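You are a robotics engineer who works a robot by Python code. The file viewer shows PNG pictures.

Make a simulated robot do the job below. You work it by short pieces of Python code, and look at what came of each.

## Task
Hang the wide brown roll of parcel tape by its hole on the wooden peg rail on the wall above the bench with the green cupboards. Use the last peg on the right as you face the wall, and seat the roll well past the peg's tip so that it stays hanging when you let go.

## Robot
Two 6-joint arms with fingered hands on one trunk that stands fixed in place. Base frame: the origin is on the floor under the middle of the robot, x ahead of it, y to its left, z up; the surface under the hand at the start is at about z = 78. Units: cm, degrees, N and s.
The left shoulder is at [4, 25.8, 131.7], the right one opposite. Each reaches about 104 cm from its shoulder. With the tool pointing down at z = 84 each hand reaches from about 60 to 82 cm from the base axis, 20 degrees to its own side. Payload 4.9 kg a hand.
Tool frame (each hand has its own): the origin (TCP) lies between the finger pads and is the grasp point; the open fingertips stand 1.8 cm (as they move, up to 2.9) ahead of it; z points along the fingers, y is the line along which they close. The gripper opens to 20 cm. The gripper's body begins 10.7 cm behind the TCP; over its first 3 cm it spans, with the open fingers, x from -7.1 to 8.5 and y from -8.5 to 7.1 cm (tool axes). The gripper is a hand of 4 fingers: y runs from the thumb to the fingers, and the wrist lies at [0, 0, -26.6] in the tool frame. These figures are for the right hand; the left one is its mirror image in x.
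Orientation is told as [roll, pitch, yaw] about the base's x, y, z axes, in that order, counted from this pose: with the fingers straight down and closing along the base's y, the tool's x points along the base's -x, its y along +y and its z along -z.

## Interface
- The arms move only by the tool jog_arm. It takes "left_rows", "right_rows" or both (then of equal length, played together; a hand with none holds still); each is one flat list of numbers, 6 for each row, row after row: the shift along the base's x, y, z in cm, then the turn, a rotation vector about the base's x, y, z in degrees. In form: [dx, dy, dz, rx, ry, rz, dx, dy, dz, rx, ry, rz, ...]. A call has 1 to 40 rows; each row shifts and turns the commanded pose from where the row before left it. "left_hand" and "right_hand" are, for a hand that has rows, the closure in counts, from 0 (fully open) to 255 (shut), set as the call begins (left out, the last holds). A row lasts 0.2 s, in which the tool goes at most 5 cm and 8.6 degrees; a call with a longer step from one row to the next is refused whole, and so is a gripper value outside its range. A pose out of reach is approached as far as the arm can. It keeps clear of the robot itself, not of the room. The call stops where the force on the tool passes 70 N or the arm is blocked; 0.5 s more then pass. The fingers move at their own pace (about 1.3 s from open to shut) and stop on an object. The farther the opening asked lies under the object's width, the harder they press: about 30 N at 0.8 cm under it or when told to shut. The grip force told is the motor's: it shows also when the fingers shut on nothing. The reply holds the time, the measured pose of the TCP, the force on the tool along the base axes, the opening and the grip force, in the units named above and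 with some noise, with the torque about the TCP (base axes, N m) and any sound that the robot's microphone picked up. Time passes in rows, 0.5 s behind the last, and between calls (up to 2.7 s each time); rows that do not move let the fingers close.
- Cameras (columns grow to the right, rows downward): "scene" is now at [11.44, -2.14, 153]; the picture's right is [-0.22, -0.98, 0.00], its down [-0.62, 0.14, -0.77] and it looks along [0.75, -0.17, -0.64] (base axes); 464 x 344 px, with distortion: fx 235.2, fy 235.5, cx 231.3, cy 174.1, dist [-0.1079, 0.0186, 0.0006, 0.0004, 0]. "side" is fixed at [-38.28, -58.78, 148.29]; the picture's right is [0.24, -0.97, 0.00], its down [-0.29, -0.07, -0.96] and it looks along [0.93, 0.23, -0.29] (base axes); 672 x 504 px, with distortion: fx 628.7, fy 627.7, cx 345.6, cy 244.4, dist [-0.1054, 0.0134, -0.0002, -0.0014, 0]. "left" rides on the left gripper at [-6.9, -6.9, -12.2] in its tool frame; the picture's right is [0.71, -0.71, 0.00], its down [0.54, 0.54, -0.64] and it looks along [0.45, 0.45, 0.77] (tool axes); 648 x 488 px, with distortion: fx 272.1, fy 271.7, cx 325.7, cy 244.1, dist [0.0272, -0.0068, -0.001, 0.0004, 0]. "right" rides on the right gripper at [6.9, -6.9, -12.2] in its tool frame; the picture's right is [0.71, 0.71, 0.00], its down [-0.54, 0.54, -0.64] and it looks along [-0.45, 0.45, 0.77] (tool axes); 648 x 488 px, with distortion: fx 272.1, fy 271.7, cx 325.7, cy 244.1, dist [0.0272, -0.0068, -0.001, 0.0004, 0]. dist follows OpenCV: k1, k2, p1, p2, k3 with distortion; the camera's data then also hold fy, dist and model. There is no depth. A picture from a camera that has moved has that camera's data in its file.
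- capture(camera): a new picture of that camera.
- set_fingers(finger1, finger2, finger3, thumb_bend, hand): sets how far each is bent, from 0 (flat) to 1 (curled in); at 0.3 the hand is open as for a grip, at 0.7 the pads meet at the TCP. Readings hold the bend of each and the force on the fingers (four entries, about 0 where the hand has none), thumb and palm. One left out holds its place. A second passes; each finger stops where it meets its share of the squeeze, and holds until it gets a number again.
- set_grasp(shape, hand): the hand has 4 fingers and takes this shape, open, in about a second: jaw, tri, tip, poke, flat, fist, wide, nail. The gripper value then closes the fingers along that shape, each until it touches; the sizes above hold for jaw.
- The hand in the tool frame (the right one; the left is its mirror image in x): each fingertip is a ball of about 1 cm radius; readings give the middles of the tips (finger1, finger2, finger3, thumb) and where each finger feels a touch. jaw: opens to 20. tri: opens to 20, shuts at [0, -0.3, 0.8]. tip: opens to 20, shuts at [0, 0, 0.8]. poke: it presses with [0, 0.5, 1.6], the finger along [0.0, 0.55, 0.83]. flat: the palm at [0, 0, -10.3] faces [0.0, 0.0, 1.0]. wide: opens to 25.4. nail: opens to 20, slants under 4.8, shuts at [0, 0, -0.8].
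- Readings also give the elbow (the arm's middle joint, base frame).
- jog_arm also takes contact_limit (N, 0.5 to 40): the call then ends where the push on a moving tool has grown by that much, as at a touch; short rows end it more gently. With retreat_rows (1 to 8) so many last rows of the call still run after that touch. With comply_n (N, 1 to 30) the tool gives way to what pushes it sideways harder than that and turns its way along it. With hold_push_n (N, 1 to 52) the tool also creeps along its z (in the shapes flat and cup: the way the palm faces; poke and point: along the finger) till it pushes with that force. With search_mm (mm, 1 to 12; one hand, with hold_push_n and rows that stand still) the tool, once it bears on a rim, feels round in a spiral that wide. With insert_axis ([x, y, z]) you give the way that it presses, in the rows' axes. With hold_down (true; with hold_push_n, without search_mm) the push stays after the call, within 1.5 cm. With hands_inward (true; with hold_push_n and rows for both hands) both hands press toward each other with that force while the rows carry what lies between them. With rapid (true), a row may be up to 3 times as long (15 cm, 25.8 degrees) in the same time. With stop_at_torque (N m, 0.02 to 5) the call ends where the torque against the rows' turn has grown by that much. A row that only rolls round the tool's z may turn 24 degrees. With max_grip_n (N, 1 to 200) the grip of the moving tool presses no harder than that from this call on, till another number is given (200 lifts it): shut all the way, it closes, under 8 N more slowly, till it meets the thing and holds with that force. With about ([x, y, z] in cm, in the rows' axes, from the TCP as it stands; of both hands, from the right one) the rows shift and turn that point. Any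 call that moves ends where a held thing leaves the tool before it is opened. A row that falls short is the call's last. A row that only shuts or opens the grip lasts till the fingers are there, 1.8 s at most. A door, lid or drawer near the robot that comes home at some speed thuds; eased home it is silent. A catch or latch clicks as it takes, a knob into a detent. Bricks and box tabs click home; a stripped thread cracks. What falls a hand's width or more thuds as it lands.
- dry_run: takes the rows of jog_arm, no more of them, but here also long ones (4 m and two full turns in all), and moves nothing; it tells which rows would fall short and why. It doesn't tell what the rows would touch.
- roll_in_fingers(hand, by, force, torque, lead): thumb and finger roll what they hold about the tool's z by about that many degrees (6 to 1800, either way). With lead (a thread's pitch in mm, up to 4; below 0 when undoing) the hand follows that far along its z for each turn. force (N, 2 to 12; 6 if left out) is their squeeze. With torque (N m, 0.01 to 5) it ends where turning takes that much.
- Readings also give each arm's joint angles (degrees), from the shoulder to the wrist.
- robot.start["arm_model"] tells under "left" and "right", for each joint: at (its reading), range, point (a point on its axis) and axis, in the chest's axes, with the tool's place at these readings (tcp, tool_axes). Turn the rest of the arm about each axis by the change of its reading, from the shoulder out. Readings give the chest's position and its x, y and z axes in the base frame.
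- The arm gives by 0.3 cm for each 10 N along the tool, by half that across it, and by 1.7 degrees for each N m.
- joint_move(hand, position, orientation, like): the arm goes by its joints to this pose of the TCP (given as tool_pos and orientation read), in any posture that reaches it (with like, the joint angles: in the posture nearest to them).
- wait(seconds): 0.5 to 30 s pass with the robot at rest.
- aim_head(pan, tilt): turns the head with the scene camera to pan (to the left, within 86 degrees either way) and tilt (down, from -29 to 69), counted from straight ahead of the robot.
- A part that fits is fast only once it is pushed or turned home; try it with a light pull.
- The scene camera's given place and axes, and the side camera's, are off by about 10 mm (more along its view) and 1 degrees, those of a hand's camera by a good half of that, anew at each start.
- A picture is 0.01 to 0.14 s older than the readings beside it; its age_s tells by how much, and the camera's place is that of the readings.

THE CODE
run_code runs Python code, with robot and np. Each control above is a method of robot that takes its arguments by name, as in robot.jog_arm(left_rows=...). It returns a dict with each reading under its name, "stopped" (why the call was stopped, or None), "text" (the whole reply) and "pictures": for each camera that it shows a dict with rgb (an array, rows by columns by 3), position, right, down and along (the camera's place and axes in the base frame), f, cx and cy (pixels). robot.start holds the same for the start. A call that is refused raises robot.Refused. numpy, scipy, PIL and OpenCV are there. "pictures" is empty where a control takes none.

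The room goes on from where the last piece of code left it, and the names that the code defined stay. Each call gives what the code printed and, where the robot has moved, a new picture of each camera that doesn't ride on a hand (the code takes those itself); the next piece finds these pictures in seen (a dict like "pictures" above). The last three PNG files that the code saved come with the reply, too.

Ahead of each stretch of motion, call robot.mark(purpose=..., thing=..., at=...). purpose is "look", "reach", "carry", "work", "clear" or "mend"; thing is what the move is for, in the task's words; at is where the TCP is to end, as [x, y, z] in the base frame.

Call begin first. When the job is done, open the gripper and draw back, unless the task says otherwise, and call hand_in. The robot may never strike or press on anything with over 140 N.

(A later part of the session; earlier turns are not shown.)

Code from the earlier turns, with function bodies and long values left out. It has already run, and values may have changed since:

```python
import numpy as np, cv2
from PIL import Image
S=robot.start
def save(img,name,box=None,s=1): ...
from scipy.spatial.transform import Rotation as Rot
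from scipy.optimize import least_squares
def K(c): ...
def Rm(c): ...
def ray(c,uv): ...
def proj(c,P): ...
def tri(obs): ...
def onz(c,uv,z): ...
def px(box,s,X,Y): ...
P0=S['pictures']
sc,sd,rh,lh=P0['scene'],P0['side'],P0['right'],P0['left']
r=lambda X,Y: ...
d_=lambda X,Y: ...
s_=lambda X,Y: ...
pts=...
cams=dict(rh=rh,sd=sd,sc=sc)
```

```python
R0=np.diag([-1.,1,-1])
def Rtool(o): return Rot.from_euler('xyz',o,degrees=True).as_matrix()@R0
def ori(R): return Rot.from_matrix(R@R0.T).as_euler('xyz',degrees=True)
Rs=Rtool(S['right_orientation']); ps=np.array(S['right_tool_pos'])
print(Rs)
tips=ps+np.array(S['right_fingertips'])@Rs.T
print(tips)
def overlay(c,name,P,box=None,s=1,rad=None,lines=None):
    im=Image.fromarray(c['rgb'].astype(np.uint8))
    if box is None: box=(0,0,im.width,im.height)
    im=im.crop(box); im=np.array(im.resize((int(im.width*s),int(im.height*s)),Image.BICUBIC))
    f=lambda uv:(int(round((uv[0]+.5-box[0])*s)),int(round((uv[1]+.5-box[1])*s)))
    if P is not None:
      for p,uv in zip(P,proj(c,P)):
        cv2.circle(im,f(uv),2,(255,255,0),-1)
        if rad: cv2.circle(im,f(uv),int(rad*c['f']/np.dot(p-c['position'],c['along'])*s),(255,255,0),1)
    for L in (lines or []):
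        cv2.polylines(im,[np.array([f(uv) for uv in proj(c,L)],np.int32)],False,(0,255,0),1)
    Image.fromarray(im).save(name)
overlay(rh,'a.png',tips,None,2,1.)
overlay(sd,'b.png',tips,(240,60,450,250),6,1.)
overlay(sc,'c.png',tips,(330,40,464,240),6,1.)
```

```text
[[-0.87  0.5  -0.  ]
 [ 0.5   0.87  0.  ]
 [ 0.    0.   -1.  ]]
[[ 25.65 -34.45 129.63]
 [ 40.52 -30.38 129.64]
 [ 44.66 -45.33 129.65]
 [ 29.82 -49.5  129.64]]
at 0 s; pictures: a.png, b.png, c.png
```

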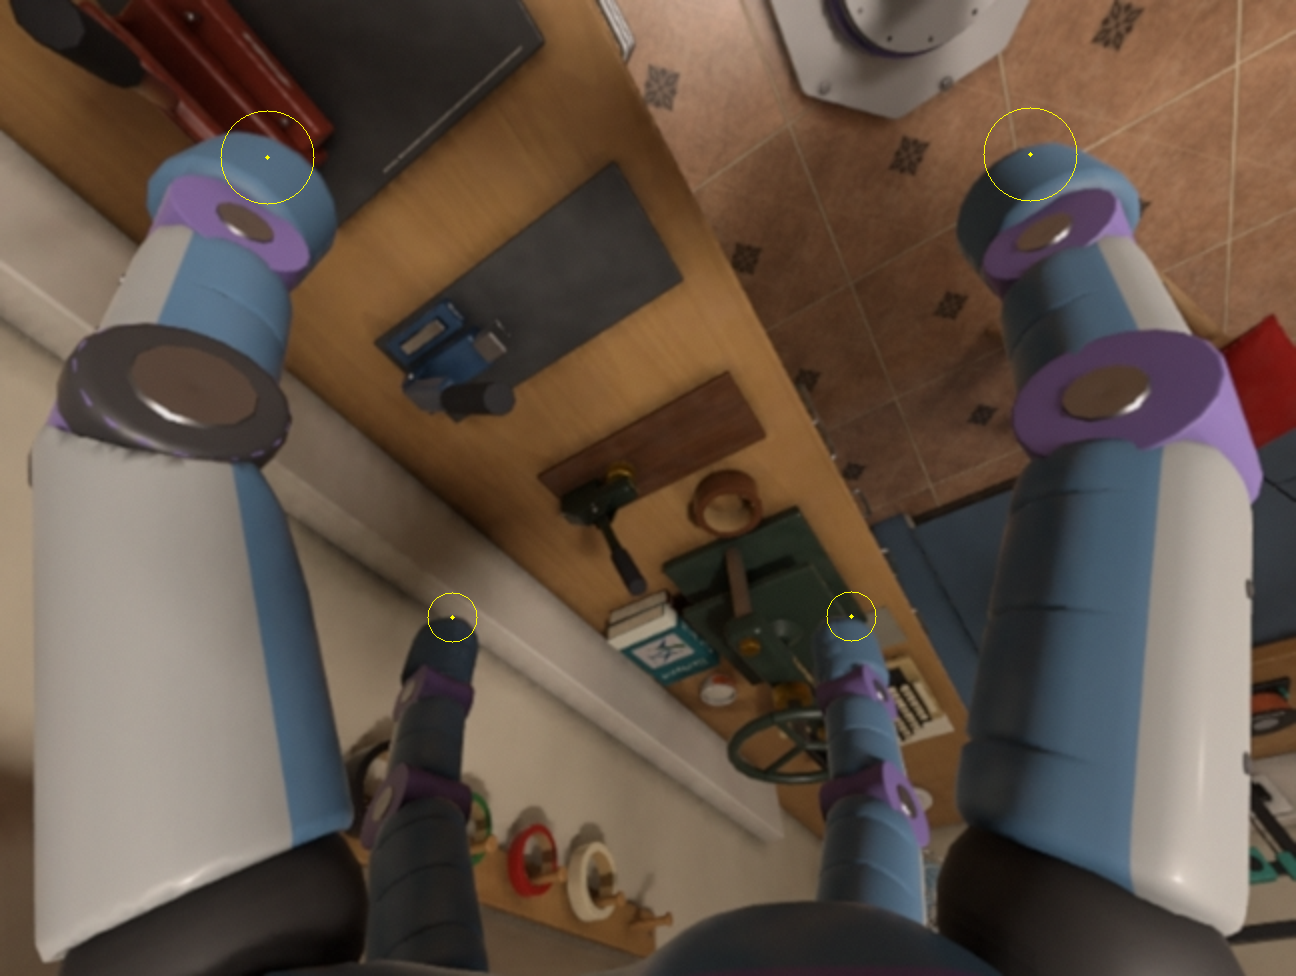

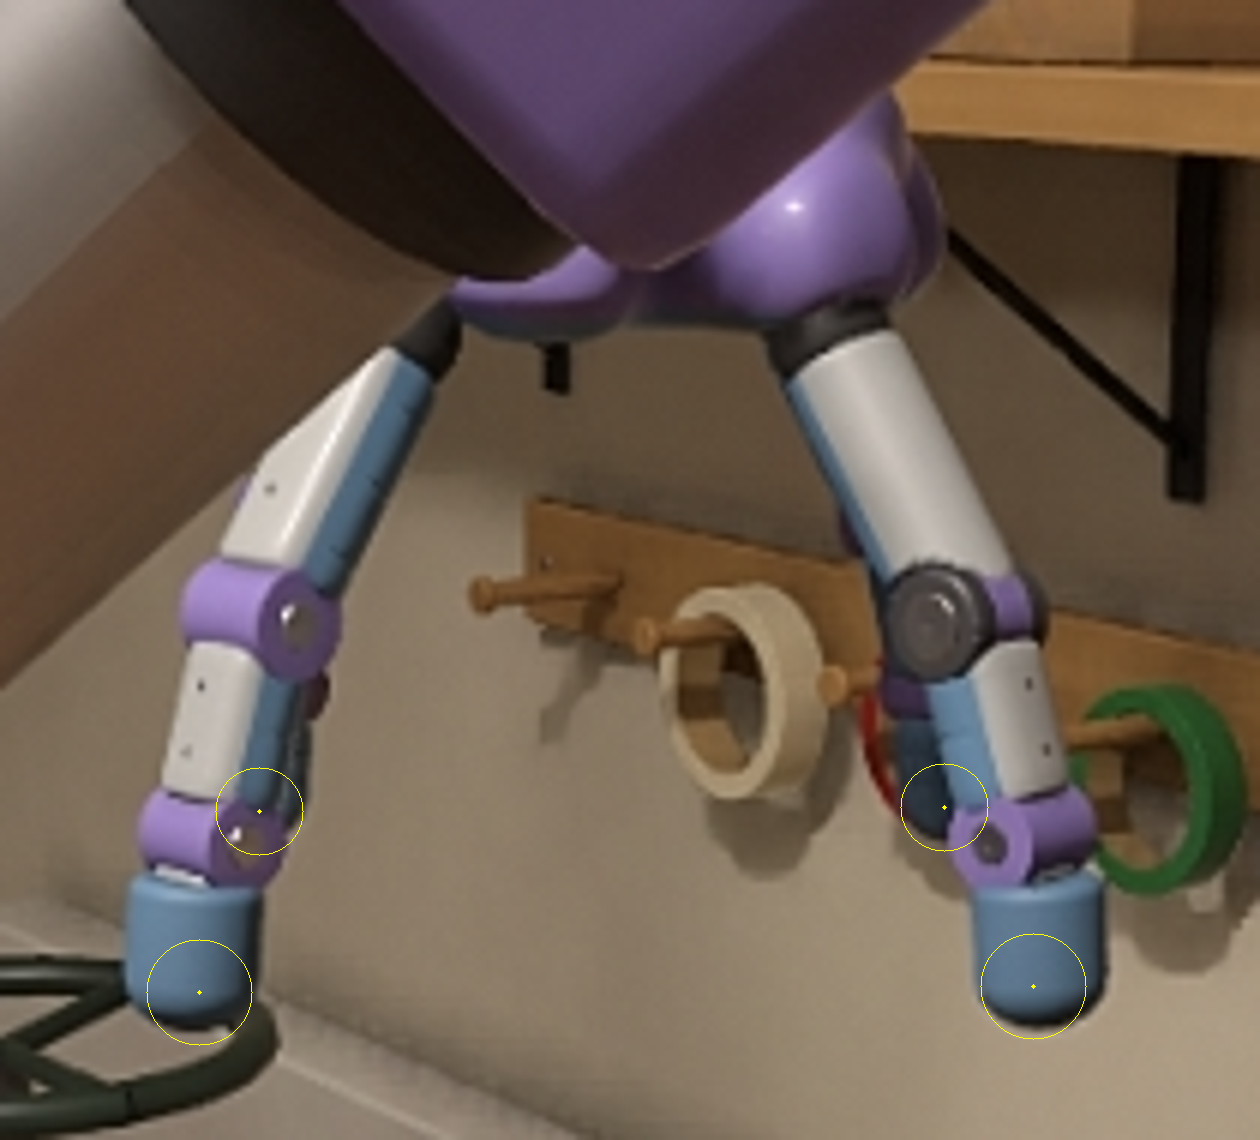

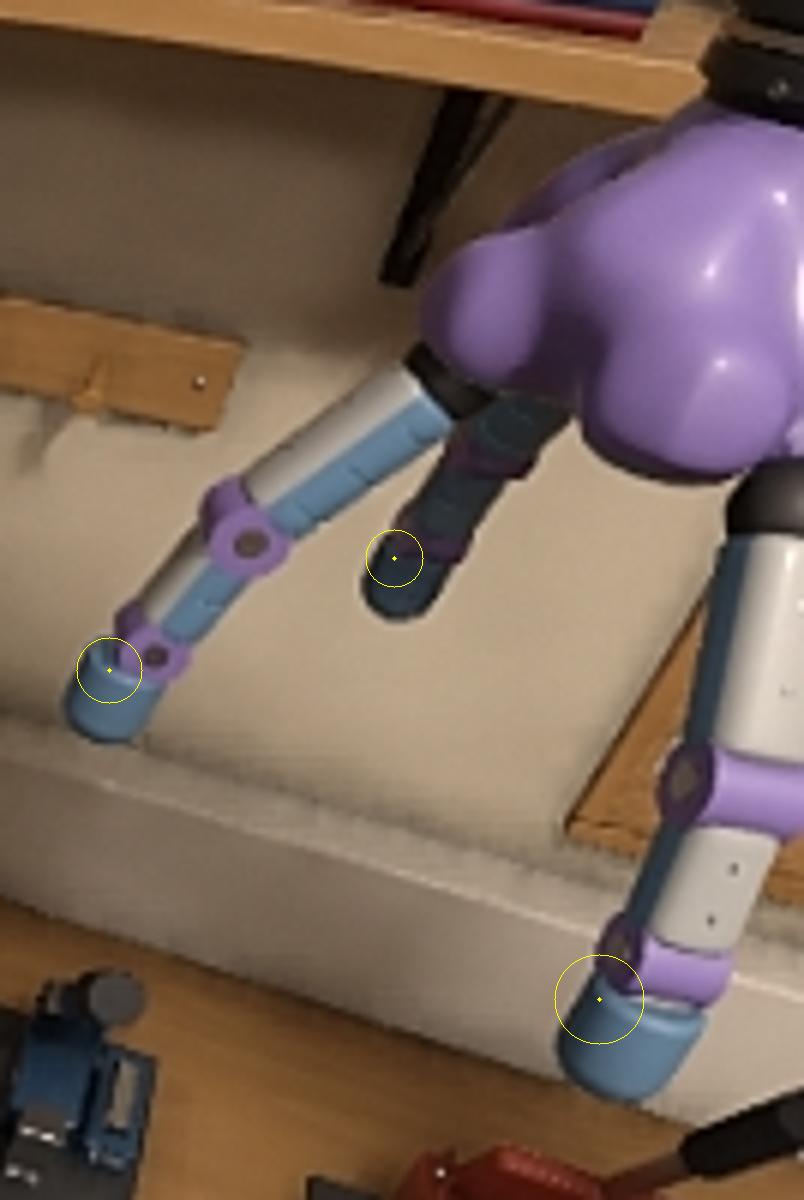

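```python
r2=lambda X,Y:px((310,230),7,X,Y); d2=lambda X,Y:px((160,190),6,X,Y); s2=lambda X,Y:px((135,115),10,X,Y)
pts.update({
'hub':dict(rh=r2(640,1000),sd=d2(480,272),sc=s2(483,260)),
'platFR':dict(rh=r2(672,374),sd=d2(392,895),sc=s2(628,880)),
'platFL':dict(sd=d2(140,675),sc=s2(155,678)),
'pressFL':dict(sd=d2(92,812),sc=s2(114,795)),
'beamcorner':dict(rh=r2(482,598),sd=d2(632,620),sc=s2(805,583)),
'nut':dict(rh=r2(455,662),sd=d2(666,552),sc=s2(808,510)),
'bookTL':dict(rh=r2(160,790),sd=d2(955,596),sc=s2(718,340)),
'trunk':dict(rh=px((0,0),2,781,838),sd=d2(452,130),sc=px((0,0),3,381,326)),
'matFL':dict(rh=px((0,0),2,682,278),sd=px((0,0),2,629,973),sc=px((0,0),3,902,822)),
'matFR':dict(rh=px((0,0),2,615,164),sc=px((0,0),3,1023,872)),
'matBR':dict(rh=px((0,0),2,375,343),sd=px((0,0),2,1044,905)),
'peg1tip':dict(sd=px((240,60),6,483,594),sc=px((0,0),3,591,239),rh=px((0,0),2,668,918)),
'railTL':dict(sd=px((240,60),6,527,500),sc=px((0,0),3,582,204)),
})
fixed=[(tips[0],'sd',px((240,60),6,194,975),1.),(tips[3],'sd',px((240,60),6,1038,974),1.),(tips[2],'sd',px((240,60),6,938,797),1.5),
(tips[1],'sc',px((330,40),6,105,708),1.),(tips[2],'sc',px((330,40),6,398,588),1.),(tips[0],'sc',px((330,40),6,615,1055),1.5),
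(tips[2],'rh',px((0,0),2,450,645),3.),(tips[1],'rh',px((0,0),2,848,644),3.),(tips[3],'rh',px((0,0),2,255,180),8.),(tips[0],'rh',px((0,0),2,1035,190),8.)]
def adj(c,x):
    # x: shift (cam axes), rotation (cam axes, deg)
    M=Rm(c); u,_,vt=np.linalg.svd(M); M=u@vt
    M2=Rot.from_rotvec(np.radians(x[3:6])).as_matrix().T@M
    o=dict(c); o['position']=np.array(c['position'])+M.T@x[:3]; o['right'],o['down'],o['along']=M2; return o
grp=dict(rh='rh',sd='sd',sc='sc')
def BA(extra=None,show=True):
    names=list(pts); G=['rh','sd','sc']
    X0=np.concatenate([np.zeros(18)]+[tri([(cams[c],uv) for c,uv in pts[n].items()])[0] for n in names])
    sig=dict(rh=[.4,.4,.6,.5,.5,.5],sd=[.7,.7,1.3,.7,.7,.7],sc=[.7,.7,1.3,.7,.7,.7])
    def un(X):
        cx={g:X[6*i:6*i+6] for i,g in enumerate(G)}
        return cx,{k:adj(c,cx[grp[k]]) for k,c in cams.items()},{n:X[18+3*i:21+3*i] for i,n in enumerate(names)}
    def res(X):
        cx,C,Q=un(X); R=[]
        for g in G: R+=list(cx[g]/sig[g])
        for n in names:
            for c,uv in pts[n].items(): R+=list((proj(C[c],Q[n])[0]-uv)/.7)
        for p,c,uv,s in fixed: R+=list((proj(C[c],p)[0]-uv)/s)
        for a,b in [('railTL','railTR'),('boardFR','boardFL'),('boardFR','boardBR'),('pressFR','pressBR'),('pressFR','pressFL'),('pegtip','peg1tip'),('pegtip','peg5tip'),('matFL','matFR'),('matFL','matBR')]:
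            R.append((Q[a][2]-Q[b][2])/.25)
        if extra: R+=list(extra(C,Q))
        return np.array(R)
    sol=least_squares(res,X0,loss='soft_l1',f_scale=1.5)
    cx,C,Q=un(sol.x)
    if show:
        print('cost',sol.cost,cx)
        for n in names: print(n,Q[n],{c:round(float(np.linalg.norm(proj(C[c],Q[n])[0]-uv)),1) for c,uv in pts[n].items()})
        print([np.round(proj(C[c],p)[0]-uv,1) for p,c,uv,s in fixed])
    return cx,C,Q
cx,C,Q=BA()
```

```text
cost 15.715871003798807 {'rh': array([-0.02, -0.89,  0.15, -0.03,  0.4 , -0.14]), 'sd': array([-0.65,  0.22,  1.07, -0.01,  0.57, -0.15]), 'sc': array([ 0.51, -0.76,  0.73,  0.77, -0.19,  0.26])}
rolltop [ 74.53 -16.64  82.56] {'rh': 0.6, 'sd': 0.4, 'sc': 0.1}
boardFR [ 54.42 -24.08  79.44] {'rh': 0.2, 'sd': 0.1, 'sc': 0.2}
boardFL [ 62.14 -15.47  79.45] {'rh': 0.3, 'sd': 0.2, 'sc': 0.0}
boardBR [ 77.98 -45.01  79.44] {'rh': 0.4, 'sd': 0.3, 'sc': 0.1}
pressFR [73.07 -5.74 80.81] {'rh': 0.5, 'sd': 0.1, 'sc': 0.6}
pressBR [ 91.24 -21.75  80.9 ] {'rh': 0.6, 'sd': 0.8, 'sc': 0.4}
lever [ 70.98 -31.32 102.67] {'rh': 0.3, 'sd': 0.2, 'sc': 0.2}
nut [ 83.11 -12.46  99.72] {'rh': 0.3, 'sd': 0.2, 'sc': 0.2}
pegtip [ 81.27 -60.47 119.93] {'sd': 0.1, 'sc': 0.1}
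pegbase [ 86.81 -65.35 119.86] {'sd': 0.1, 'sc': 0.2}
peg5tip [ 89.94 -50.75 120.  ] {'sd': 0.1, 'sc': 0.2}
screw [ 82.66 -69.78 120.02] {'sd': 0.0, 'sc': 0.0}
railTR [ 81.68 -71.33 122.87] {'sd': 0.4, 'sc': 0.8}
railBR [ 81.68 -71.42 117.12] {'sd': 0.0, 'sc': 0.1}
railTL [135.14 -11.32 122.83] {'sd': 0.1, 'sc': 0.1}
peg1tip [125.7  -11.75 119.78] {'sd': 0.3, 'sc': 0.5, 'rh': 0.4}
bluelever [ 51.99 -48.67 101.07] {'sd': 0.5, 'sc': 0.3, 'rh': 0.5}
bracketbot [ 77.56 -77.38 128.05] {'sd': 0.0, 'sc': 0.1}
bracket2bot [107.05 -44.9  128.04] {'sd': 0.2, 'sc': 0.4}
booksFL [ 74.56 -51.44 144.79] {'sd': 0.2, 'sc': 0.3}
hub [ 92.82  -1.62 106.79] {'rh': 0.4, 'sd': 0.3, 'sc': 0.4}
platFR [76.94 -3.68 87.95] {'rh': 1.0, 'sd': 0.6, 'sc': 0.2}
platFL [93.57 14.9  87.91] {'sd': 0.0, 'sc': 0.1}
pressFL [94.61 18.31 80.81] {'sd': 0.1, 'sc': 0.2}
beamcorner [ 81.24 -11.82  97.8 ] {'rh': 0.2, 'sd': 0.1, 'sc': 0.1}
bookTL [119.87 -12.89  84.34] {'rh': 0.4, 'sd': 0.3, 'sc': 0.2}
trunk [172.55  34.21  90.86] {'rh': 0.3, 'sd': 0.4, 'sc': 0.4}
matFL [ 44.79 -33.27  79.46] {'rh': 0.3, 'sd': 0.3, 'sc': 0.1}
matFR [ 36.06 -43.19  79.57] {'rh': 0.3, 'sc': 0.6}
matBR [ 62.44 -66.97  79.35] {'rh': 0.3, 'sd': 0.3}
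[array([-0.6,  0.3]), array([-0.2, -0.1]), array([ 0.4, -0.5]), array([0.7, 0.1]), array([0.1, 0.1]), array([-0.1, -1. ]), array([-1.8, -2.1]), array([-0., -2.]), array([1.8, 6.8]), array([-2.3,  3.1])]
at 0 s; pictures: none, as the robot has not moved
```

```python
A=np.array([.666,.746,0]);A/=np.linalg.norm(A);N=np.array([A[1],-A[0],0]);Z=np.array([0,0,1.])
W=np.array([N,A,Z])  # world->wall (n,a,z)
print(np.cross(N,A))
for k in Q: print(k,W@Q[k])
def circ(c,ax,rad,n=73):
    ax=np.array(ax,float);ax/=np.linalg.norm(ax);u=np.cross(ax,[0,0,1.] if abs(ax[2])<.9 else [1.,0,0]);u/=np.linalg.norm(u);v=np.cross(ax,u)
    t=np.linspace(0,2*np.pi,n)[:,None];return np.array(c)+rad*(np.cos(t)*u+np.sin(t)*v)
rc=Q['rolltop'].copy();rc[2]=82.75
L=[circ(rc,Z,5.1),circ(rc,Z,3.8),circ(rc-4.8*Z,Z,5.1),circ(Q['hub']-.3*Z,Z,10.5)]
def box(n0,n1,a0,a1,z0,z1):
    q=[(n0,a0),(n1,a0),(n1,a1),(n0,a1),(n0,a0)]
    return [np.array([W.T@[n,a,z] for n,a in q]) for z in (z0,z1)]+[np.array([W.T@[n,a,z0],W.T@[n,a,z1]]) for n,a in q[:4]]
L+=box(67.3,73.3,43.8,77.4,94.3,98.5)
overlay(C['sd'],'a.png',None,(160,190,340,420),6,lines=L)
overlay(C['sc'],'b.png',None,(135,115,255,235),10,lines=L)
overlay(C['rh'],'c.png',None,(310,225,460,410),7,lines=L)
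AM=S['arm_model']['right'];CH=np.array(S['chest position'])
def fk(q,allp=False):
    T=np.eye(4);P=[]
    for i in range(7):
        p=np.array(AM['point'][i]);P.append((T@np.r_[p,1])[:3]+CH)
        ax=np.array(AM['axis'][i])
        if np.linalg.norm(ax)<.5: continue
        R=Rot.from_rotvec(ax/np.linalg.norm(ax)*np.radians(q[i]-AM['at'][i])).as_matrix()
        M=np.eye(4);M[:3,:3]=R;M[:3,3]=p-R@p;T=T@M
    p=(T@np.r_[AM['tcp'],1])[:3]+CH;R=T[:3,:3]@np.array(AM['tool_axes']).T
    return (p,R,np.array(P)) if allp else (p,R)
def ik(p,R,q0):
    idx=[0,1,3,4,5,6]
    def f(x):
        q=np.zeros(7);q[idx]=x;a,b=fk(q)
        return np.r_[a-p,30*Rot.from_matrix(b@R.T).as_rotvec()]
    s=least_squares(f,np.array(q0)[idx]);q=np.zeros(7);q[idx]=s.x;return q,np.linalg.norm(s.fun)
print(fk(S['right_joint angles']))
```

```text
[-0.  0.  1.]
rolltop [66.68 37.22 82.56]
boardFR [56.63 18.28 79.44]
boardFL [56.66 29.85 79.45]
boardBR [88.15 18.36 79.44]
pressFR [58.33 44.38 80.81]
pressBR [82.55 44.54 80.9 ]
lever [ 73.81  23.91 102.67]
nut [70.3  46.05 99.72]
pegtip [100.9    9.02 119.93]
pegbase [108.28   9.06 119.86]
peg5tip [100.89  22.05 120.  ]
screw [108.14   3.   120.02]
railTR [108.44   1.19 122.87]
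railBR [108.49   1.12 117.12]
railTL [108.35  81.56 122.83]
peg1tip [101.59  74.95 119.78]
bluelever [ 71.2   -1.69 101.07]
bracketbot [109.38  -6.07 128.05]
bracket2bot [109.76  37.8  128.04]
booksFL [ 89.87  11.28 144.79]
hub [ 70.32  60.61 106.79]
platFR [59.85 48.5  87.95]
platFL [59.88 73.43 87.91]
pressFL [58.38 76.67 80.81]
beamcorner [68.47 45.29 97.8 ]
bookTL [98.   70.21 84.34]
trunk [105.93 140.44  90.86]
matFL [55.57  5.02 79.46]
matFR [55.66 -8.2  79.57]
matBR [91.17 -8.38 79.35]
(array([ 35.19, -39.97, 130.62]), array([[-0.87,  0.5 ,  0.  ],
       [ 0.5 ,  0.87,  0.  ],
       [-0.  ,  0.  , -1.  ]]))
at 0 s; pictures: a.png, b.png, c.png
```

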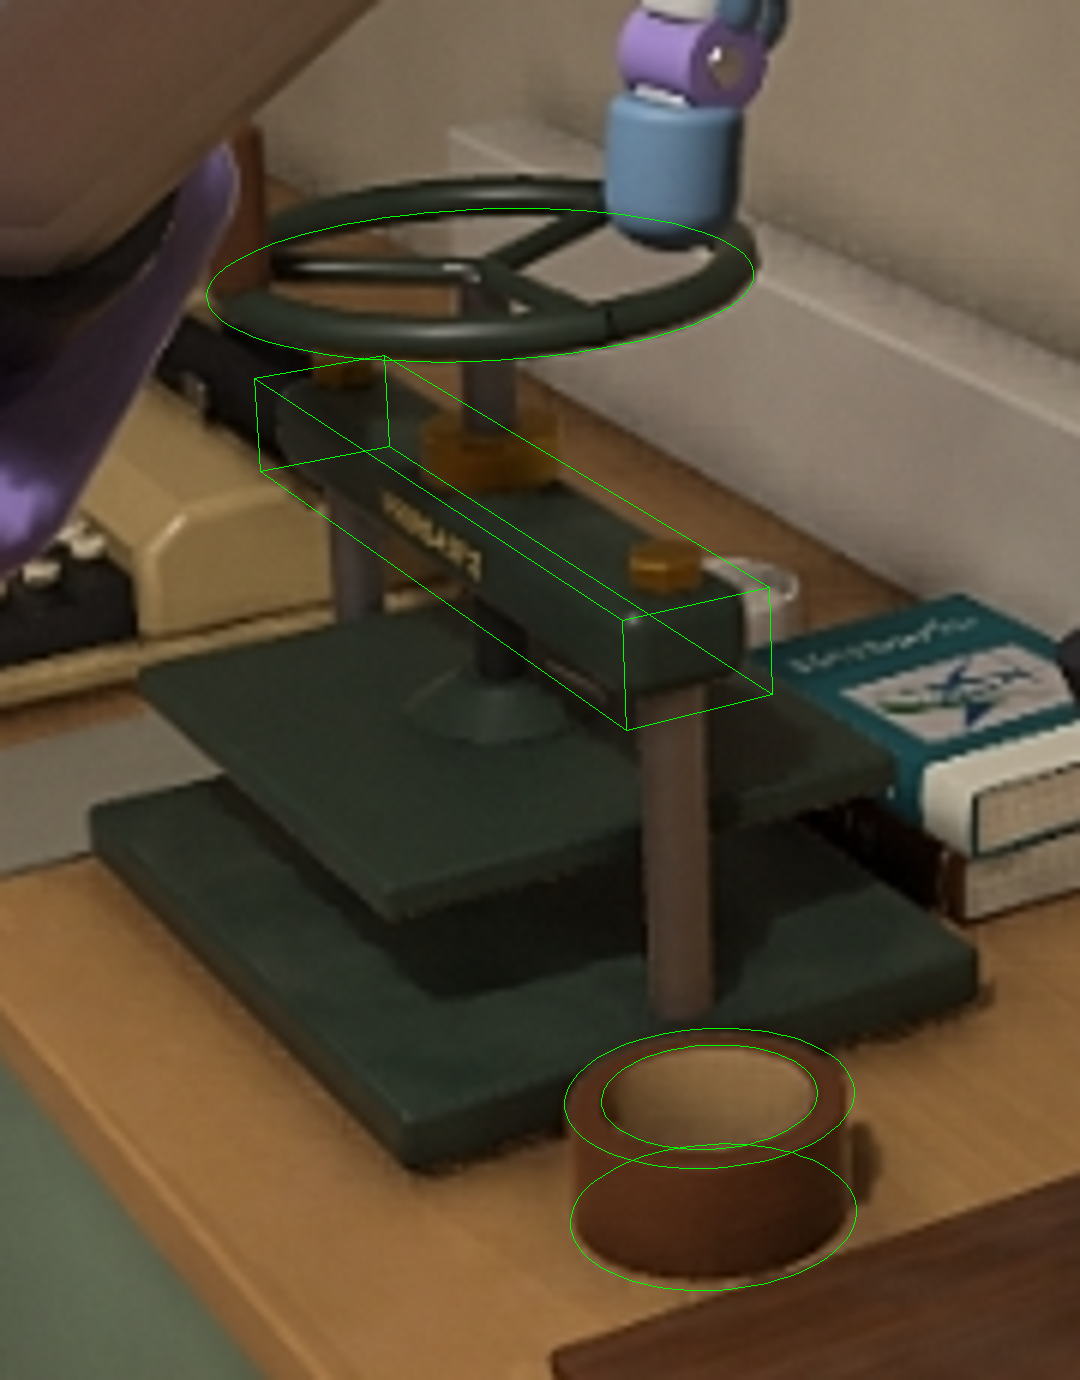

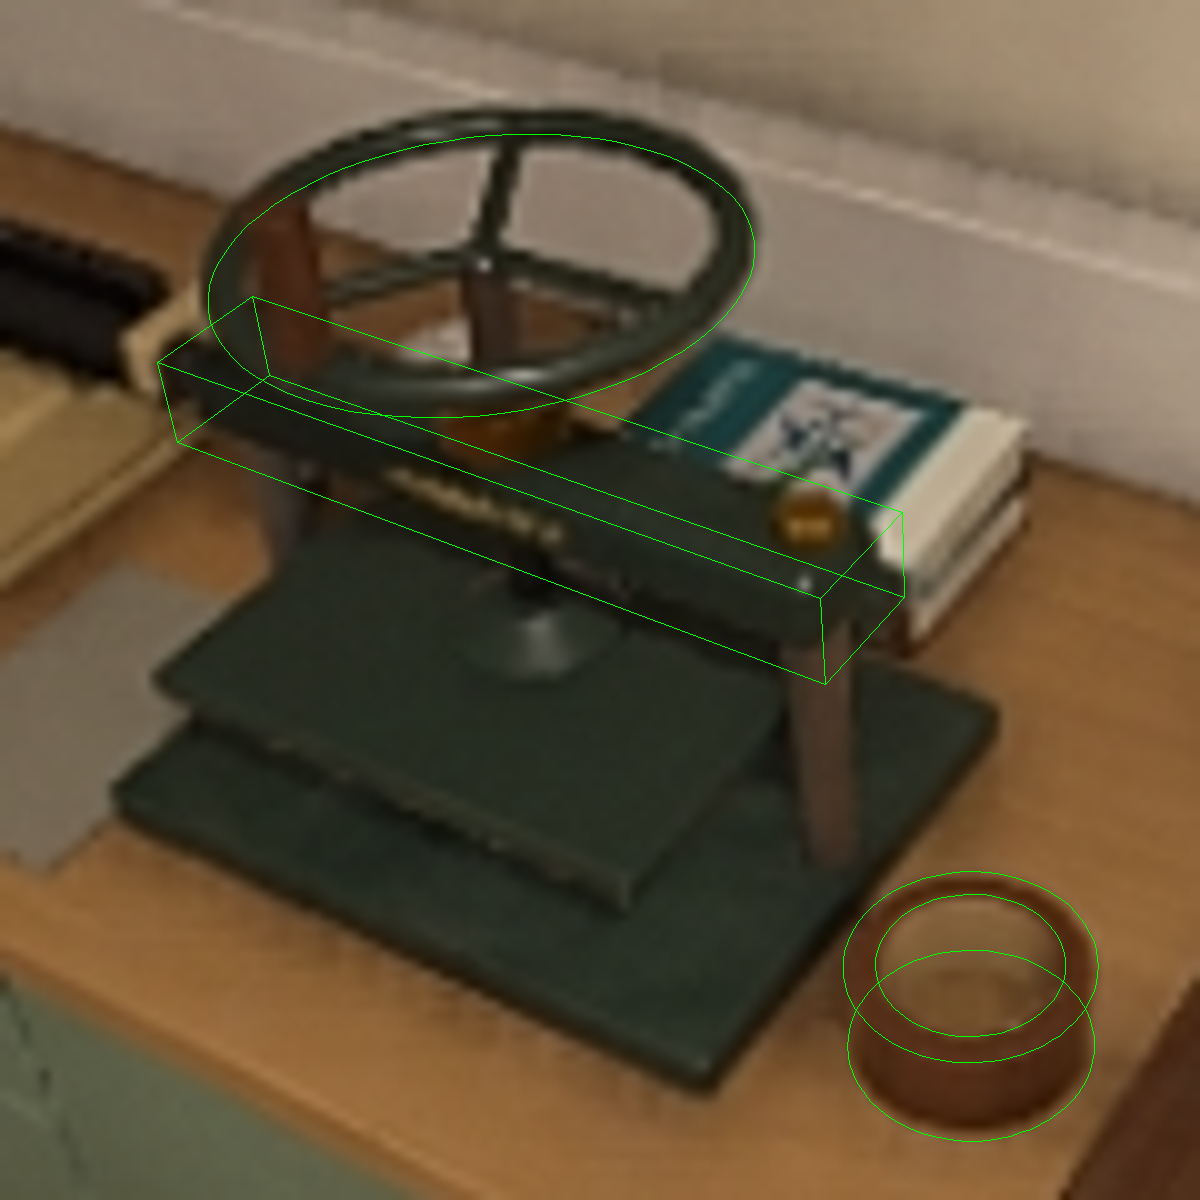

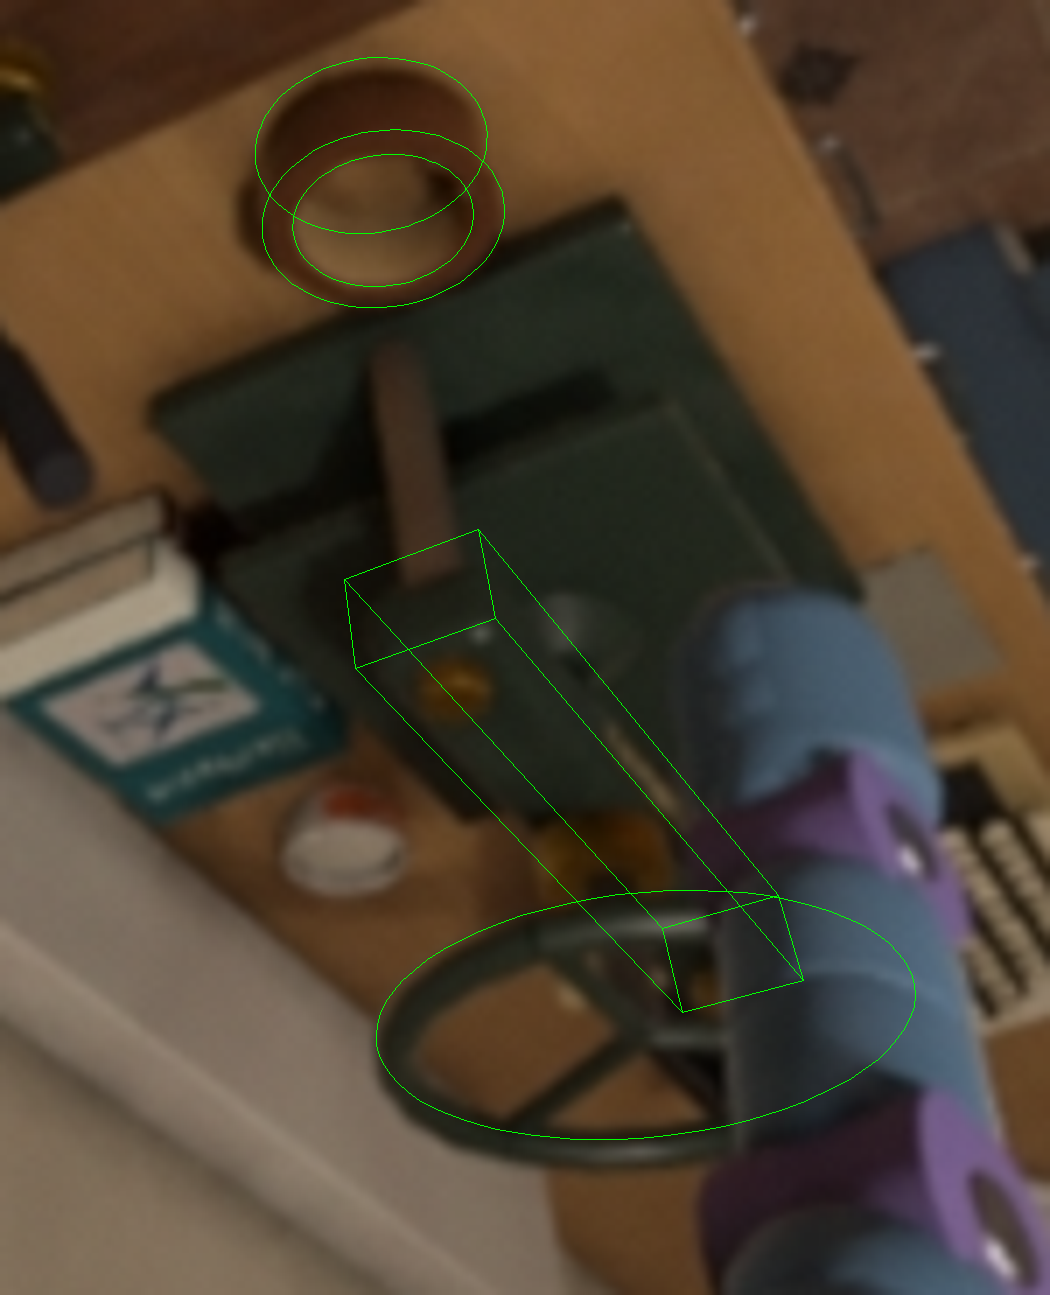

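```python
def handspheres(op):
    r=op/2+1; out=[]
    b=np.array([5.,-12.]);dj=np.array([r,-2.]);l1,l2=7.4,4.5
    d=np.linalg.norm(dj-b);u=(dj-b)/d;x=(l1**2-l2**2+d*d)/(2*d);h=np.sqrt(max(l1**2-x*x,0));k=b+x*u+h*np.array([u[1],-u[0]])
    ch=[(np.array([r,.6]),1.25),(np.array([r,-.6]),1.3),(dj,1.3),((dj+k)/2,1.3),(k,1.6),(k*.67+b*.33,1.4),(k*.33+b*.67,1.4),(np.array([4.6,-12.6]),2.4)]
    for e in ([1,0],[0,1],[-1,0],[0,-1]):
        for (rr,z),rad in ch: out.append([e[0]*rr,e[1]*rr,z,rad])
    out+=[[0,0,-15,5.],[0,0,-19,4.5],[0,0,-23,5.],[0,0,-27,6.],[6.9,-6.9,-12.8,2.]]
    return np.array(out)
def sbox(p,lo,hi):
    c=(np.array(lo)+hi)/2;h=(np.array(hi)-lo)/2;q=abs(p-c)-h
    return np.linalg.norm(np.maximum(q,0),axis=1)+np.minimum(q.max(1),0)
def scap(p,a,b,r):
    a=np.array(a,float);b=np.array(b,float);t=np.clip((p-a)@(b-a)/((b-a)@(b-a)),0,1)
    return np.linalg.norm(p-a-t[:,None]*(b-a),axis=1)-r
def obst(p):
    return dict(base=sbox(p,[58.3,44.3,78],[82.6,77,81]),post=scap(p,[70.3,46.05,80],[70.3,46.05,99],1.25),beam=sbox(p,[67.6,44.2,94.7],[73,77,98.5]),
      plat=sbox(p,[59.8,48.3,86.3],[81,73.5,88.1]),wheel=np.hypot(np.hypot(p[:,0]-70.3,p[:,1]-60.6)-9.9,p[:,2]-107.2)-.9,
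      board=sbox(p,[56.6,18.2,78],[88.2,29.9,79.5]),bench=p[:,2]-78,lever=scap(p,[74.2,23.9,102],[81,23.9,87],1.5),emb=sbox(p,[73,21.3,79],[86,26.7,87]),
      blue=scap(p,[71.2,-1.7,101],[84,-1.7,89],2),shelf=sbox(p,[86,-12,140],[110,130,175]),wall=108.3-p[:,0],
      black=scap(p,[104,22,116.7],[107,22,116.7],5.3),brk=scap(p,[108,-6,128],[92,-6,140],1.))
def clear(p,R,op):
    H=handspheres(op);P=(p+H[:,:3]@R.T)@W.T
    return {k:float((v-H[:,3]).min()) for k,v in obst(P).items()}
def Rgrasp(yaw,ta,tn):
    # lean of the hand's top toward -a (ta) and toward -n (tn)
    return Rot.from_rotvec(np.radians(ta)*N-np.radians(tn)*A).as_matrix()@Rtool([0,0,yaw])
rollc=W.T@[66.65,37.25,80.35]
for yaw in (3.2,-4,-10):
  for ta,tn in ((0,0),(5,0),(5,3),(8,0),(8,4)):
    R=Rgrasp(yaw,ta,tn);pg=rollc+.3*Z-.8*R[:,2]
    c=clear(pg,R,12.2);print(yaw,ta,tn,{k:round(v,1) for k,v in c.items() if v<4})
q0=S['right_joint angles']
for yaw in (-4,-94,86):
    R=Rgrasp(yaw,6,2);pg=rollc-.5*R[:,2];q,e=ik(pg,R,q0);print(yaw,q,e,fk(q,True)[2][3])
    Rh=Rot.from_rotvec(-np.pi/2*A).as_matrix()@Rtool([0,0,yaw+7.2]);
    for n in (90,104.5):
        q,e=ik(W.T@[n,9,118],Rh,q);print('  ',Rh[:,2],q,e,W@fk(q,True)[2][3])
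```

```text
3.2 0 0 {'base': 0.8, 'post': 0.8, 'beam': 1.4, 'plat': 2.9, 'board': 1.4, 'bench': 1.6, 'emb': 2.4}
3.2 5 0 {'base': 0.8, 'post': 1.2, 'beam': 2.5, 'plat': 3.5, 'board': 1.2, 'bench': 1.2, 'emb': 1.8}
3.2 5 3 {'base': 0.8, 'post': 1.0, 'beam': 2.5, 'plat': 3.5, 'board': 1.2, 'bench': 0.9, 'emb': 1.8}
3.2 8 0 {'base': 0.9, 'post': 1.5, 'beam': 3.2, 'plat': 3.9, 'board': 1.2, 'bench': 0.9, 'emb': 1.5}
3.2 8 4 {'base': 0.8, 'post': 1.2, 'beam': 3.2, 'plat': 3.9, 'board': 1.1, 'bench': 0.6, 'emb': 1.5}
-4 0 0 {'base': 0.2, 'post': 2.0, 'beam': 1.8, 'plat': 2.1, 'board': 0.9, 'bench': 1.6, 'emb': 1.7}
-4 5 0 {'base': 0.3, 'post': 2.4, 'beam': 2.9, 'plat': 2.7, 'board': 0.7, 'bench': 1.1, 'emb': 1.2}
-4 5 3 {'base': 0.2, 'post': 2.1, 'beam': 2.9, 'plat': 2.7, 'board': 0.8, 'bench': 0.9, 'emb': 1.2}
-4 8 0 {'base': 0.4, 'post': 2.4, 'beam': 3.6, 'plat': 3.1, 'board': 0.6, 'bench': 0.8, 'emb': 0.9}
-4 8 4 {'base': 0.3, 'post': 2.4, 'beam': 3.6, 'plat': 3.1, 'board': 0.7, 'bench': 0.6, 'emb': 1.0}
-10 0 0 {'base': -0.2, 'post': 2.7, 'beam': 2.0, 'plat': 1.6, 'board': 0.6, 'bench': 1.6, 'emb': 1.5}
-10 5 0 {'base': -0.1, 'post': 3.1, 'beam': 3.0, 'plat': 2.2, 'board': 0.3, 'bench': 1.1, 'emb': 1.0}
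-10 5 3 {'base': -0.2, 'post': 3.1, 'beam': 3.3, 'plat': 2.2, 'board': 0.4, 'bench': 1.0, 'emb': 1.2}
-10 8 0 {'base': 0.0, 'post': 3.2, 'beam': 3.6, 'plat': 2.6, 'board': 0.2, 'bench': 0.8, 'emb': 0.7}
-10 8 4 {'base': -0.1, 'post': 3.2, 'plat': 2.6, 'board': 0.3, 'bench': 0.7, 'emb': 1.0}
-4 [-83.73 186.77   0.    50.21  -7.26  46.87  84.91] 3.4037968510375575e-09 [ 41.21 -21.39 132.52]
   [ 0.75 -0.67 -0.  ] [ -49.35  161.09    0.    105.16 -178.23   88.29  177.37] 7.452999249852671e-13 [ 49.8   -6.32 152.25]
   [ 0.75 -0.67 -0.  ] [ -60.96  157.08    0.     76.45 -172.47   66.14  180.48] 3.5284743255436784e-14 [ 53.45  -6.33 145.55]
-94 [-83.73 186.77   0.    50.21  -7.26  46.87 174.91] 4.390597285425384e-09 [ 41.21 -21.39 132.52]
   [ 0.75 -0.67 -0.  ] [ -49.35  161.09    0.    105.16 -178.23   88.29  267.37] 4.684679712753573e-09 [ 49.8   -6.32 152.25]
   [ 0.75 -0.67 -0.  ] [ -60.96  157.08    0.     76.45 -172.47   66.14  270.48] 3.9239328964042356e-14 [ 53.45  -6.33 145.55]
86 [-83.73 186.77   0.    50.21  -7.26  46.87  -5.09] 1.533307250153138e-08 [ 41.21 -21.39 132.52]
   [ 0.75 -0.67 -0.  ] [ -49.35  161.09    0.    105.16 -178.23   88.29   87.37] 9.647428425299035e-10 [ 49.8   -6.32 152.25]
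   [ 0.75 -0.67 -0.  ] [ -60.96  157.08    0.     76.45 -172.47   66.14   90.48] 4.068503796756351e-14 [ 53.45  -6.33 145.55]
at 0 s; pictures: none, as the robot has not moved
```

```python
RG=np.array(AM['range']);idx=[0,1,3,4,5,6]
def ik(p,R,q0):
    def f(x):
        q=np.zeros(7);q[idx]=x;a,b=fk(q)
        return np.r_[a-p,30*Rot.from_matrix(b@R.T).as_rotvec()]
    s=least_squares(f,np.clip(np.array(q0)[idx],RG[idx,0]+.01,RG[idx,1]-.01),bounds=(RG[idx,0],RG[idx,1]),x_scale=10.);q=np.zeros(7);q[idx]=s.x;return q,np.linalg.norm(s.fun)
rng=np.random.default_rng(0)
def allik(p,R,n=25):
    out=[]
    for i in range(n):
        q,e=ik(p,R,rng.uniform(RG[:,0],RG[:,1]))
        if e<.05 and not any(abs(q-o).max()<2 for o in out): out.append(q)
    return out
R=Rgrasp(2,6,0);pg=rollc-.5*R[:,2]
for q in allik(pg,R): print('grasp',q,fk(q,True)[2][3])
Rh=Rot.from_rotvec(-np.pi/2*A).as_matrix()@Rtool([0,0,3.2])
for n in (90,104.5):
    for q in allik(W.T@[n,9,118],Rh): print('hang',n,q,fk(q,True)[2][3])
```

```text
grasp [ 45.68  -6.09   0.    47.59 145.26 108.23  57.55] [ 32.85 -21.82 108.16]
grasp [  45.68   -6.09    0.     47.6    34.58 -108.25  -53.13] [ 32.85 -21.81 108.16]
hang 90 [ 18.21  18.93   0.   105.17 119.99  64.76  76.68] [ 18.16 -37.88  99.23]
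hang 90 [ 18.2   18.91   0.   105.17 -24.84 -64.77 -68.12] [ 18.16 -37.87  99.23]
hang 104.5 [ 35.22  22.93   0.    76.46 125.26  48.59  87.06] [ 26.51 -40.31 105.55]
hang 104.5 [ 35.22  22.92   0.    76.47 -29.31 -48.6  -67.48] [ 26.52 -40.31 105.55]
at 0 s; pictures: none, as the robot has not moved
```

```python
def rows_between(p0,R0_,p1,R1,n):
    rv=Rot.from_matrix(R1@R0_.T).as_rotvec(degrees=True)
    return [list(np.r_[(p1-p0)/n,rv/n])]*n
flat=lambda rows:[float(x) for r_ in rows for x in r_]
Rg=Rgrasp(2,6,0);pg=rollc+.3*Z-.8*Rg[:,2]
ppre=pg+W.T@[-4,-2.5,17]
rows=rows_between(ps,Rs,ppre,Rg,14)+rows_between(ppre,Rg,pg,Rg,5)
o=robot.dry_run(right_rows=flat(rows));print(o['text'])
o=robot.dry_run(right_rows=flat(rows[:14]));print(o['text'])
for q in allik(ppre,Rg): print('pre',q,fk(q,True)[2][3])
for q in allik(ps,Rs,40): print('start',q,fk(q,True)[2][3])
```

```text
right hand would fall short: row 3, 4, 5, 6, 7, 8, 9, 10, 11, 12, 13, 14 (row 3: joint 2 at its end (1 is at the shoulder); short by 1.9 cm and 1.0 degrees; another posture of the arm reaches the last pose)
right fingertips at the last pose, as now bent (base frame): [[63.7, -17.0, 79.9], [74.2, -5.8, 81.5], [85.4, -16.3, 81.5], [75.0, -27.6, 79.8]]
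right hand would fall short: row 3, 4, 5, 6, 7, 8, 9, 10, 11, 12, 13, 14 (row 3: joint 2 at its end (1 is at the shoulder); short by 1.9 cm and 1.0 degrees; another posture of the arm reaches the last pose)
right fingertips at the last pose, as now bent (base frame): [[59.1, -16.2, 96.9], [69.5, -5.0, 98.5], [80.8, -15.5, 98.5], [70.4, -26.8, 96.8]]
pre [  44.16   -9.      0.     76.04   65.05 -156.87  -19.49] [ 32.05 -19.94 107.58]
pre [ 44.17  -9.     0.    76.04 109.58 156.85  25.04] [ 32.05 -19.94 107.58]
start [ 22.07 129.73   0.   123.05 -80.36 108.91 109.51] [ -1.9  -54.48 155.07]
at 0 s; pictures: scene, side
```

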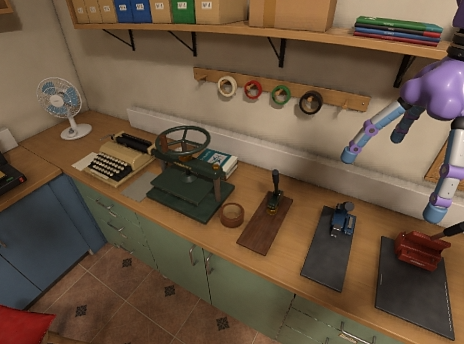

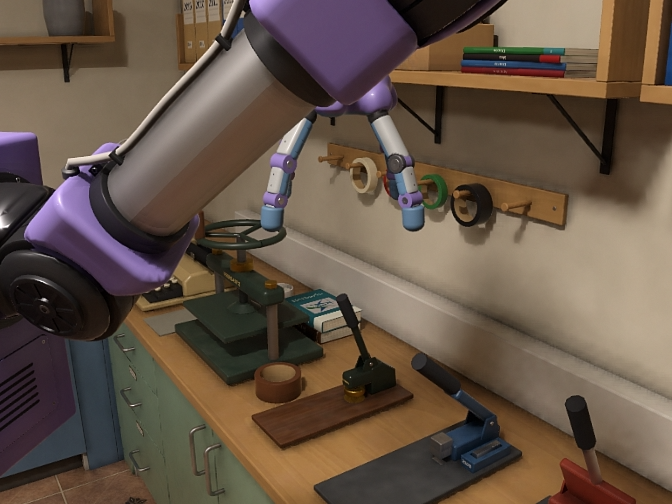

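```python
q0=np.array(S['right_joint angles'])
def armspheres(q):
    p,R,P=fk(q,True);out=[]
    wr=p-26.6*R[:,2]
    for a,b,rad in ((P[1],P[3],8.),(P[3],P[4],7.5),(P[4],wr,6.)):
        for t in np.linspace(0,1,6): out.append(np.r_[a+(b-a)*t,rad])
    return np.array(out)
def clearq(q,op):
    p,R=fk(q);c=clear(p,R,op);H=armspheres(q)
    ca={k:float((v-H[:,3]).min()) for k,v in obst(H[:,:3]@W.T).items()}
    return c,ca
def report(qa,qb,op=20,n=11):
    pa=fk(qa)[0];pb=fk(qb)[0]
    for t in np.linspace(0,1,n):
        q=qa+(qb-qa)*t;p,R,P=fk(q,True);c,ca=clearq(q,op);k=min(c,key=c.get);ka=min(ca,key=ca.get)
        print(round(t,1),'tcp',p,'z',R[:,2],'elb',P[3],'dev %.1f'%scap(p[None],pa,pb,0)[0],k,round(c[k],1),ka,round(ca[ka],1))
Rpre=Rgrasp(2,10,12);ppre=pg+W.T@[-7,-4,20]
print(ppre,ori(Rpre))
for q in allik(ppre,Rpre):
    print(q);report(q0,q)
```

```text
[ 66.59 -14.98 101.45] [ -1.1  -15.58   2.15]
[  34.2   -17.48    0.     95.56   43.77 -150.8   -31.64]
0.0 tcp [ 35.19 -39.97 130.62] z [ 0.  0. -1.] elb [ -1.95 -54.49 155.04] dev 0.0 shelf 22.2 shelf 27.1
0.1 tcp [ 45.26 -33.24 132.45] z [ 0.32  0.41 -0.86] elb [  0.77 -59.61 147.5 ] dev 8.6 shelf 20.2 shelf 23.3
0.2 tcp [ 53.48 -28.41 140.39] z [ 0.55  0.71 -0.44] elb [  4.24 -62.5  139.14] dev 20.7 shelf 17.4 shelf 19.5
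0.3 tcp [ 59.62 -30.09 150.51] z [0.68 0.73 0.1 ] elb [  8.24 -62.98 130.55] dev 31.8 shelf 10.4 shelf 16.1
0.4 tcp [ 64.71 -38.59 156.45] z [0.75 0.42 0.5 ] elb [ 12.51 -61.02 122.3 ] dev 39.0 shelf 0.6 shelf 13.5
0.5 tcp [ 69.77 -49.29 153.57] z [ 0.81 -0.03  0.58] elb [ 16.74 -56.75 114.94] dev 42.4 shelf -8.7 shelf 11.9
0.6 tcp [ 74.54 -55.62 141.9 ] z [ 0.86 -0.4   0.32] elb [ 20.62 -50.45 108.95] dev 42.6 shelf -9.2 shelf 12.7
0.7 tcp [ 77.45 -53.28 125.98] z [ 0.85 -0.51 -0.14] elb [ 23.81 -42.52 104.7 ] dev 38.3 shelf 4.3 blue 11.1
0.8 tcp [ 76.83 -42.78 111.86] z [ 0.73 -0.38 -0.57] elb [ 26.04 -33.5  102.44] dev 28.3 lever 2.1 blue 12.7
0.9 tcp [ 72.56 -28.45 103.53] z [ 0.51 -0.16 -0.85] elb [ 27.06 -23.97 102.26] dev 14.3 lever 4.7 bench 16.3
1.0 tcp [ 66.59 -14.98 101.45] z [ 0.27 -0.01 -0.96] elb [ 26.73 -14.56 104.14] dev 0.0 lever 4.3 bench 18.1
[ 34.2  -17.48   0.    95.55  98.81 150.78  23.4 ]
0.0 tcp [ 35.19 -39.97 130.62] z [ 0.  0. -1.] elb [ -1.95 -54.49 155.04] dev 0.0 shelf 22.2 shelf 27.1
0.1 tcp [ 32.16 -30.61 132.71] z [-0.17  0.51 -0.85] elb [  0.77 -59.61 147.5 ] dev 9.9 shelf 23.1 shelf 23.2
0.2 tcp [ 28.41 -25.9  140.26] z [-0.39  0.81 -0.44] elb [  4.24 -62.5  139.14] dev 18.4 shelf 19.1 shelf 19.5
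0.3 tcp [ 25.2  -28.5  149.38] z [-0.62  0.79  0.06] elb [  8.24 -62.98 130.55] dev 24.2 shelf 15.7 shelf 16.1
0.4 tcp [ 24.34 -38.   155.35] z [-0.77  0.45  0.46] elb [ 12.51 -61.02 122.3 ] dev 27.1 shelf 13.1 shelf 13.4
0.5 tcp [ 27.4  -50.81 154.53] z [-0.78 -0.09  0.62] elb [ 16.74 -56.75 114.95] dev 27.4 shelf 11.7 shelf 11.9
0.6 tcp [ 34.81 -61.41 145.9 ] z [-0.63 -0.62  0.47] elb [ 20.62 -50.45 108.96] dev 26.3 shelf 9.4 shelf 12.6
0.7 tcp [ 45.38 -64.44 131.57] z [-0.36 -0.93  0.07] elb [ 23.81 -42.53 104.7 ] dev 26.5 shelf 3.8 blue 11.1
0.8 tcp [ 56.4  -56.8  116.07] z [-0.04 -0.91 -0.41] elb [ 26.04 -33.5  102.44] dev 27.6 blue 6.4 blue 12.7
0.9 tcp [ 64.46 -38.96 104.67] z [ 0.2  -0.56 -0.8 ] elb [ 27.06 -23.98 102.26] dev 18.8 lever 0.4 bench 16.3
1.0 tcp [ 66.59 -14.98 101.45] z [ 0.27 -0.01 -0.96] elb [ 26.73 -14.57 104.14] dev 0.0 lever 4.3 bench 18.1
at 0 s; pictures: none, as the robot has not moved
```

```python
def evalq(qb,n=13):
    pa=fk(q0)[0];pb,Rb=fk(qb);P=[];Rr=[];cm=99
    for t in np.linspace(0,1,n):
        q=q0+(qb-q0)*t;p,R=fk(q);P.append(p);Rr.append(R);cm=min(cm,min(clear(p,R,20).values()))
    P=np.array(P);dev=scap(P,pa,pb,0).max();L=np.linalg.norm(np.diff(P,axis=0),axis=1).sum()
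    ang=sum(Rot.from_matrix(b@a.T).magnitude() for a,b in zip(Rr,Rr[1:]))*57.3
    sink=min(pa[2],pb[2])-P[:,2].min()
    rest=np.linalg.norm(pb-ppre);resta=Rot.from_matrix(Rpre@Rb.T).magnitude()*57.3
    return dict(dev=dev,L=L,ang=ang,sink=sink,cm=cm,rest=rest,resta=resta,pb=pb,z=Rb[:,2])
from scipy.optimize import minimize
def cost(x,sgn):
    q=np.zeros(7);q[idx]=x;e=evalq(q,9)
    c=e['L']+e['rest']+.25*(e['ang']+e['resta'])+5*max(0,e['dev']-16)+5*max(0,12-e['cm'])+5*max(0,e['sink']-2)+2*max(0,q[1]-55)+2*max(0,15-sgn*q[5])+2*max(0,abs(q[5])-155)
    return c+5*np.maximum(0,RG[:,0]+3-q)[idx].sum()+5*np.maximum(0,q-RG[:,1]+3)[idx].sum()
import time;t=time.time()
for x0,sgn in (([25,20,115,80,140,30],1),([10,40,120,30,150,30],1),([25,20,115,30,-120,-30],-1)):
    s=minimize(cost,x0,args=(sgn,),method='Powell',options=dict(maxfev=900,xtol=.3,ftol=1e-3));q=np.zeros(7);q[idx]=s.x
    print(q,round(s.fun,1),{k:np.round(v,2) for k,v in evalq(q).items()},time.time()-t)
```

```text
[  21.28   22.45    0.    117.41 -136.95  112.05  106.09] 92.0 {'dev': np.float64(7.71), 'L': np.float64(42.23), 'ang': np.float64(64.48), 'sink': np.float64(0.33), 'cm': np.float64(11.64), 'rest': np.float64(17.7), 'resta': np.float64(63.82), 'pb': array([ 55.27, -11.77, 114.67]), 'z': array([ 0.25,  0.84, -0.48])} 4.727052927017212
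[  30.14   54.97    0.    127.94 -160.95  149.95   78.9 ] 66.4 {'dev': np.float64(5.29), 'L': np.float64(23.11), 'ang': np.float64(34.21), 'sink': np.float64(0.0), 'cm': np.float64(12.12), 'rest': np.float64(30.45), 'resta': np.float64(17.46), 'pb': array([ 47.67, -32.46, 117.7 ]), 'z': array([ 0.28,  0.22, -0.93])} 9.262043476104736
[ 27.53  20.72   0.   127.06  52.51 -44.31 -20.41] 190.5 {'dev': np.float64(15.96), 'L': np.float64(70.94), 'ang': np.float64(199.18), 'sink': np.float64(0.77), 'cm': np.float64(12.01), 'rest': np.float64(44.53), 'resta': np.float64(105.31), 'pb': array([ 65.73, -20.39, 145.64]), 'z': array([0.83, 0.41, 0.38])} 14.725783109664917
at 0 s; pictures: none, as the robot has not moved
```

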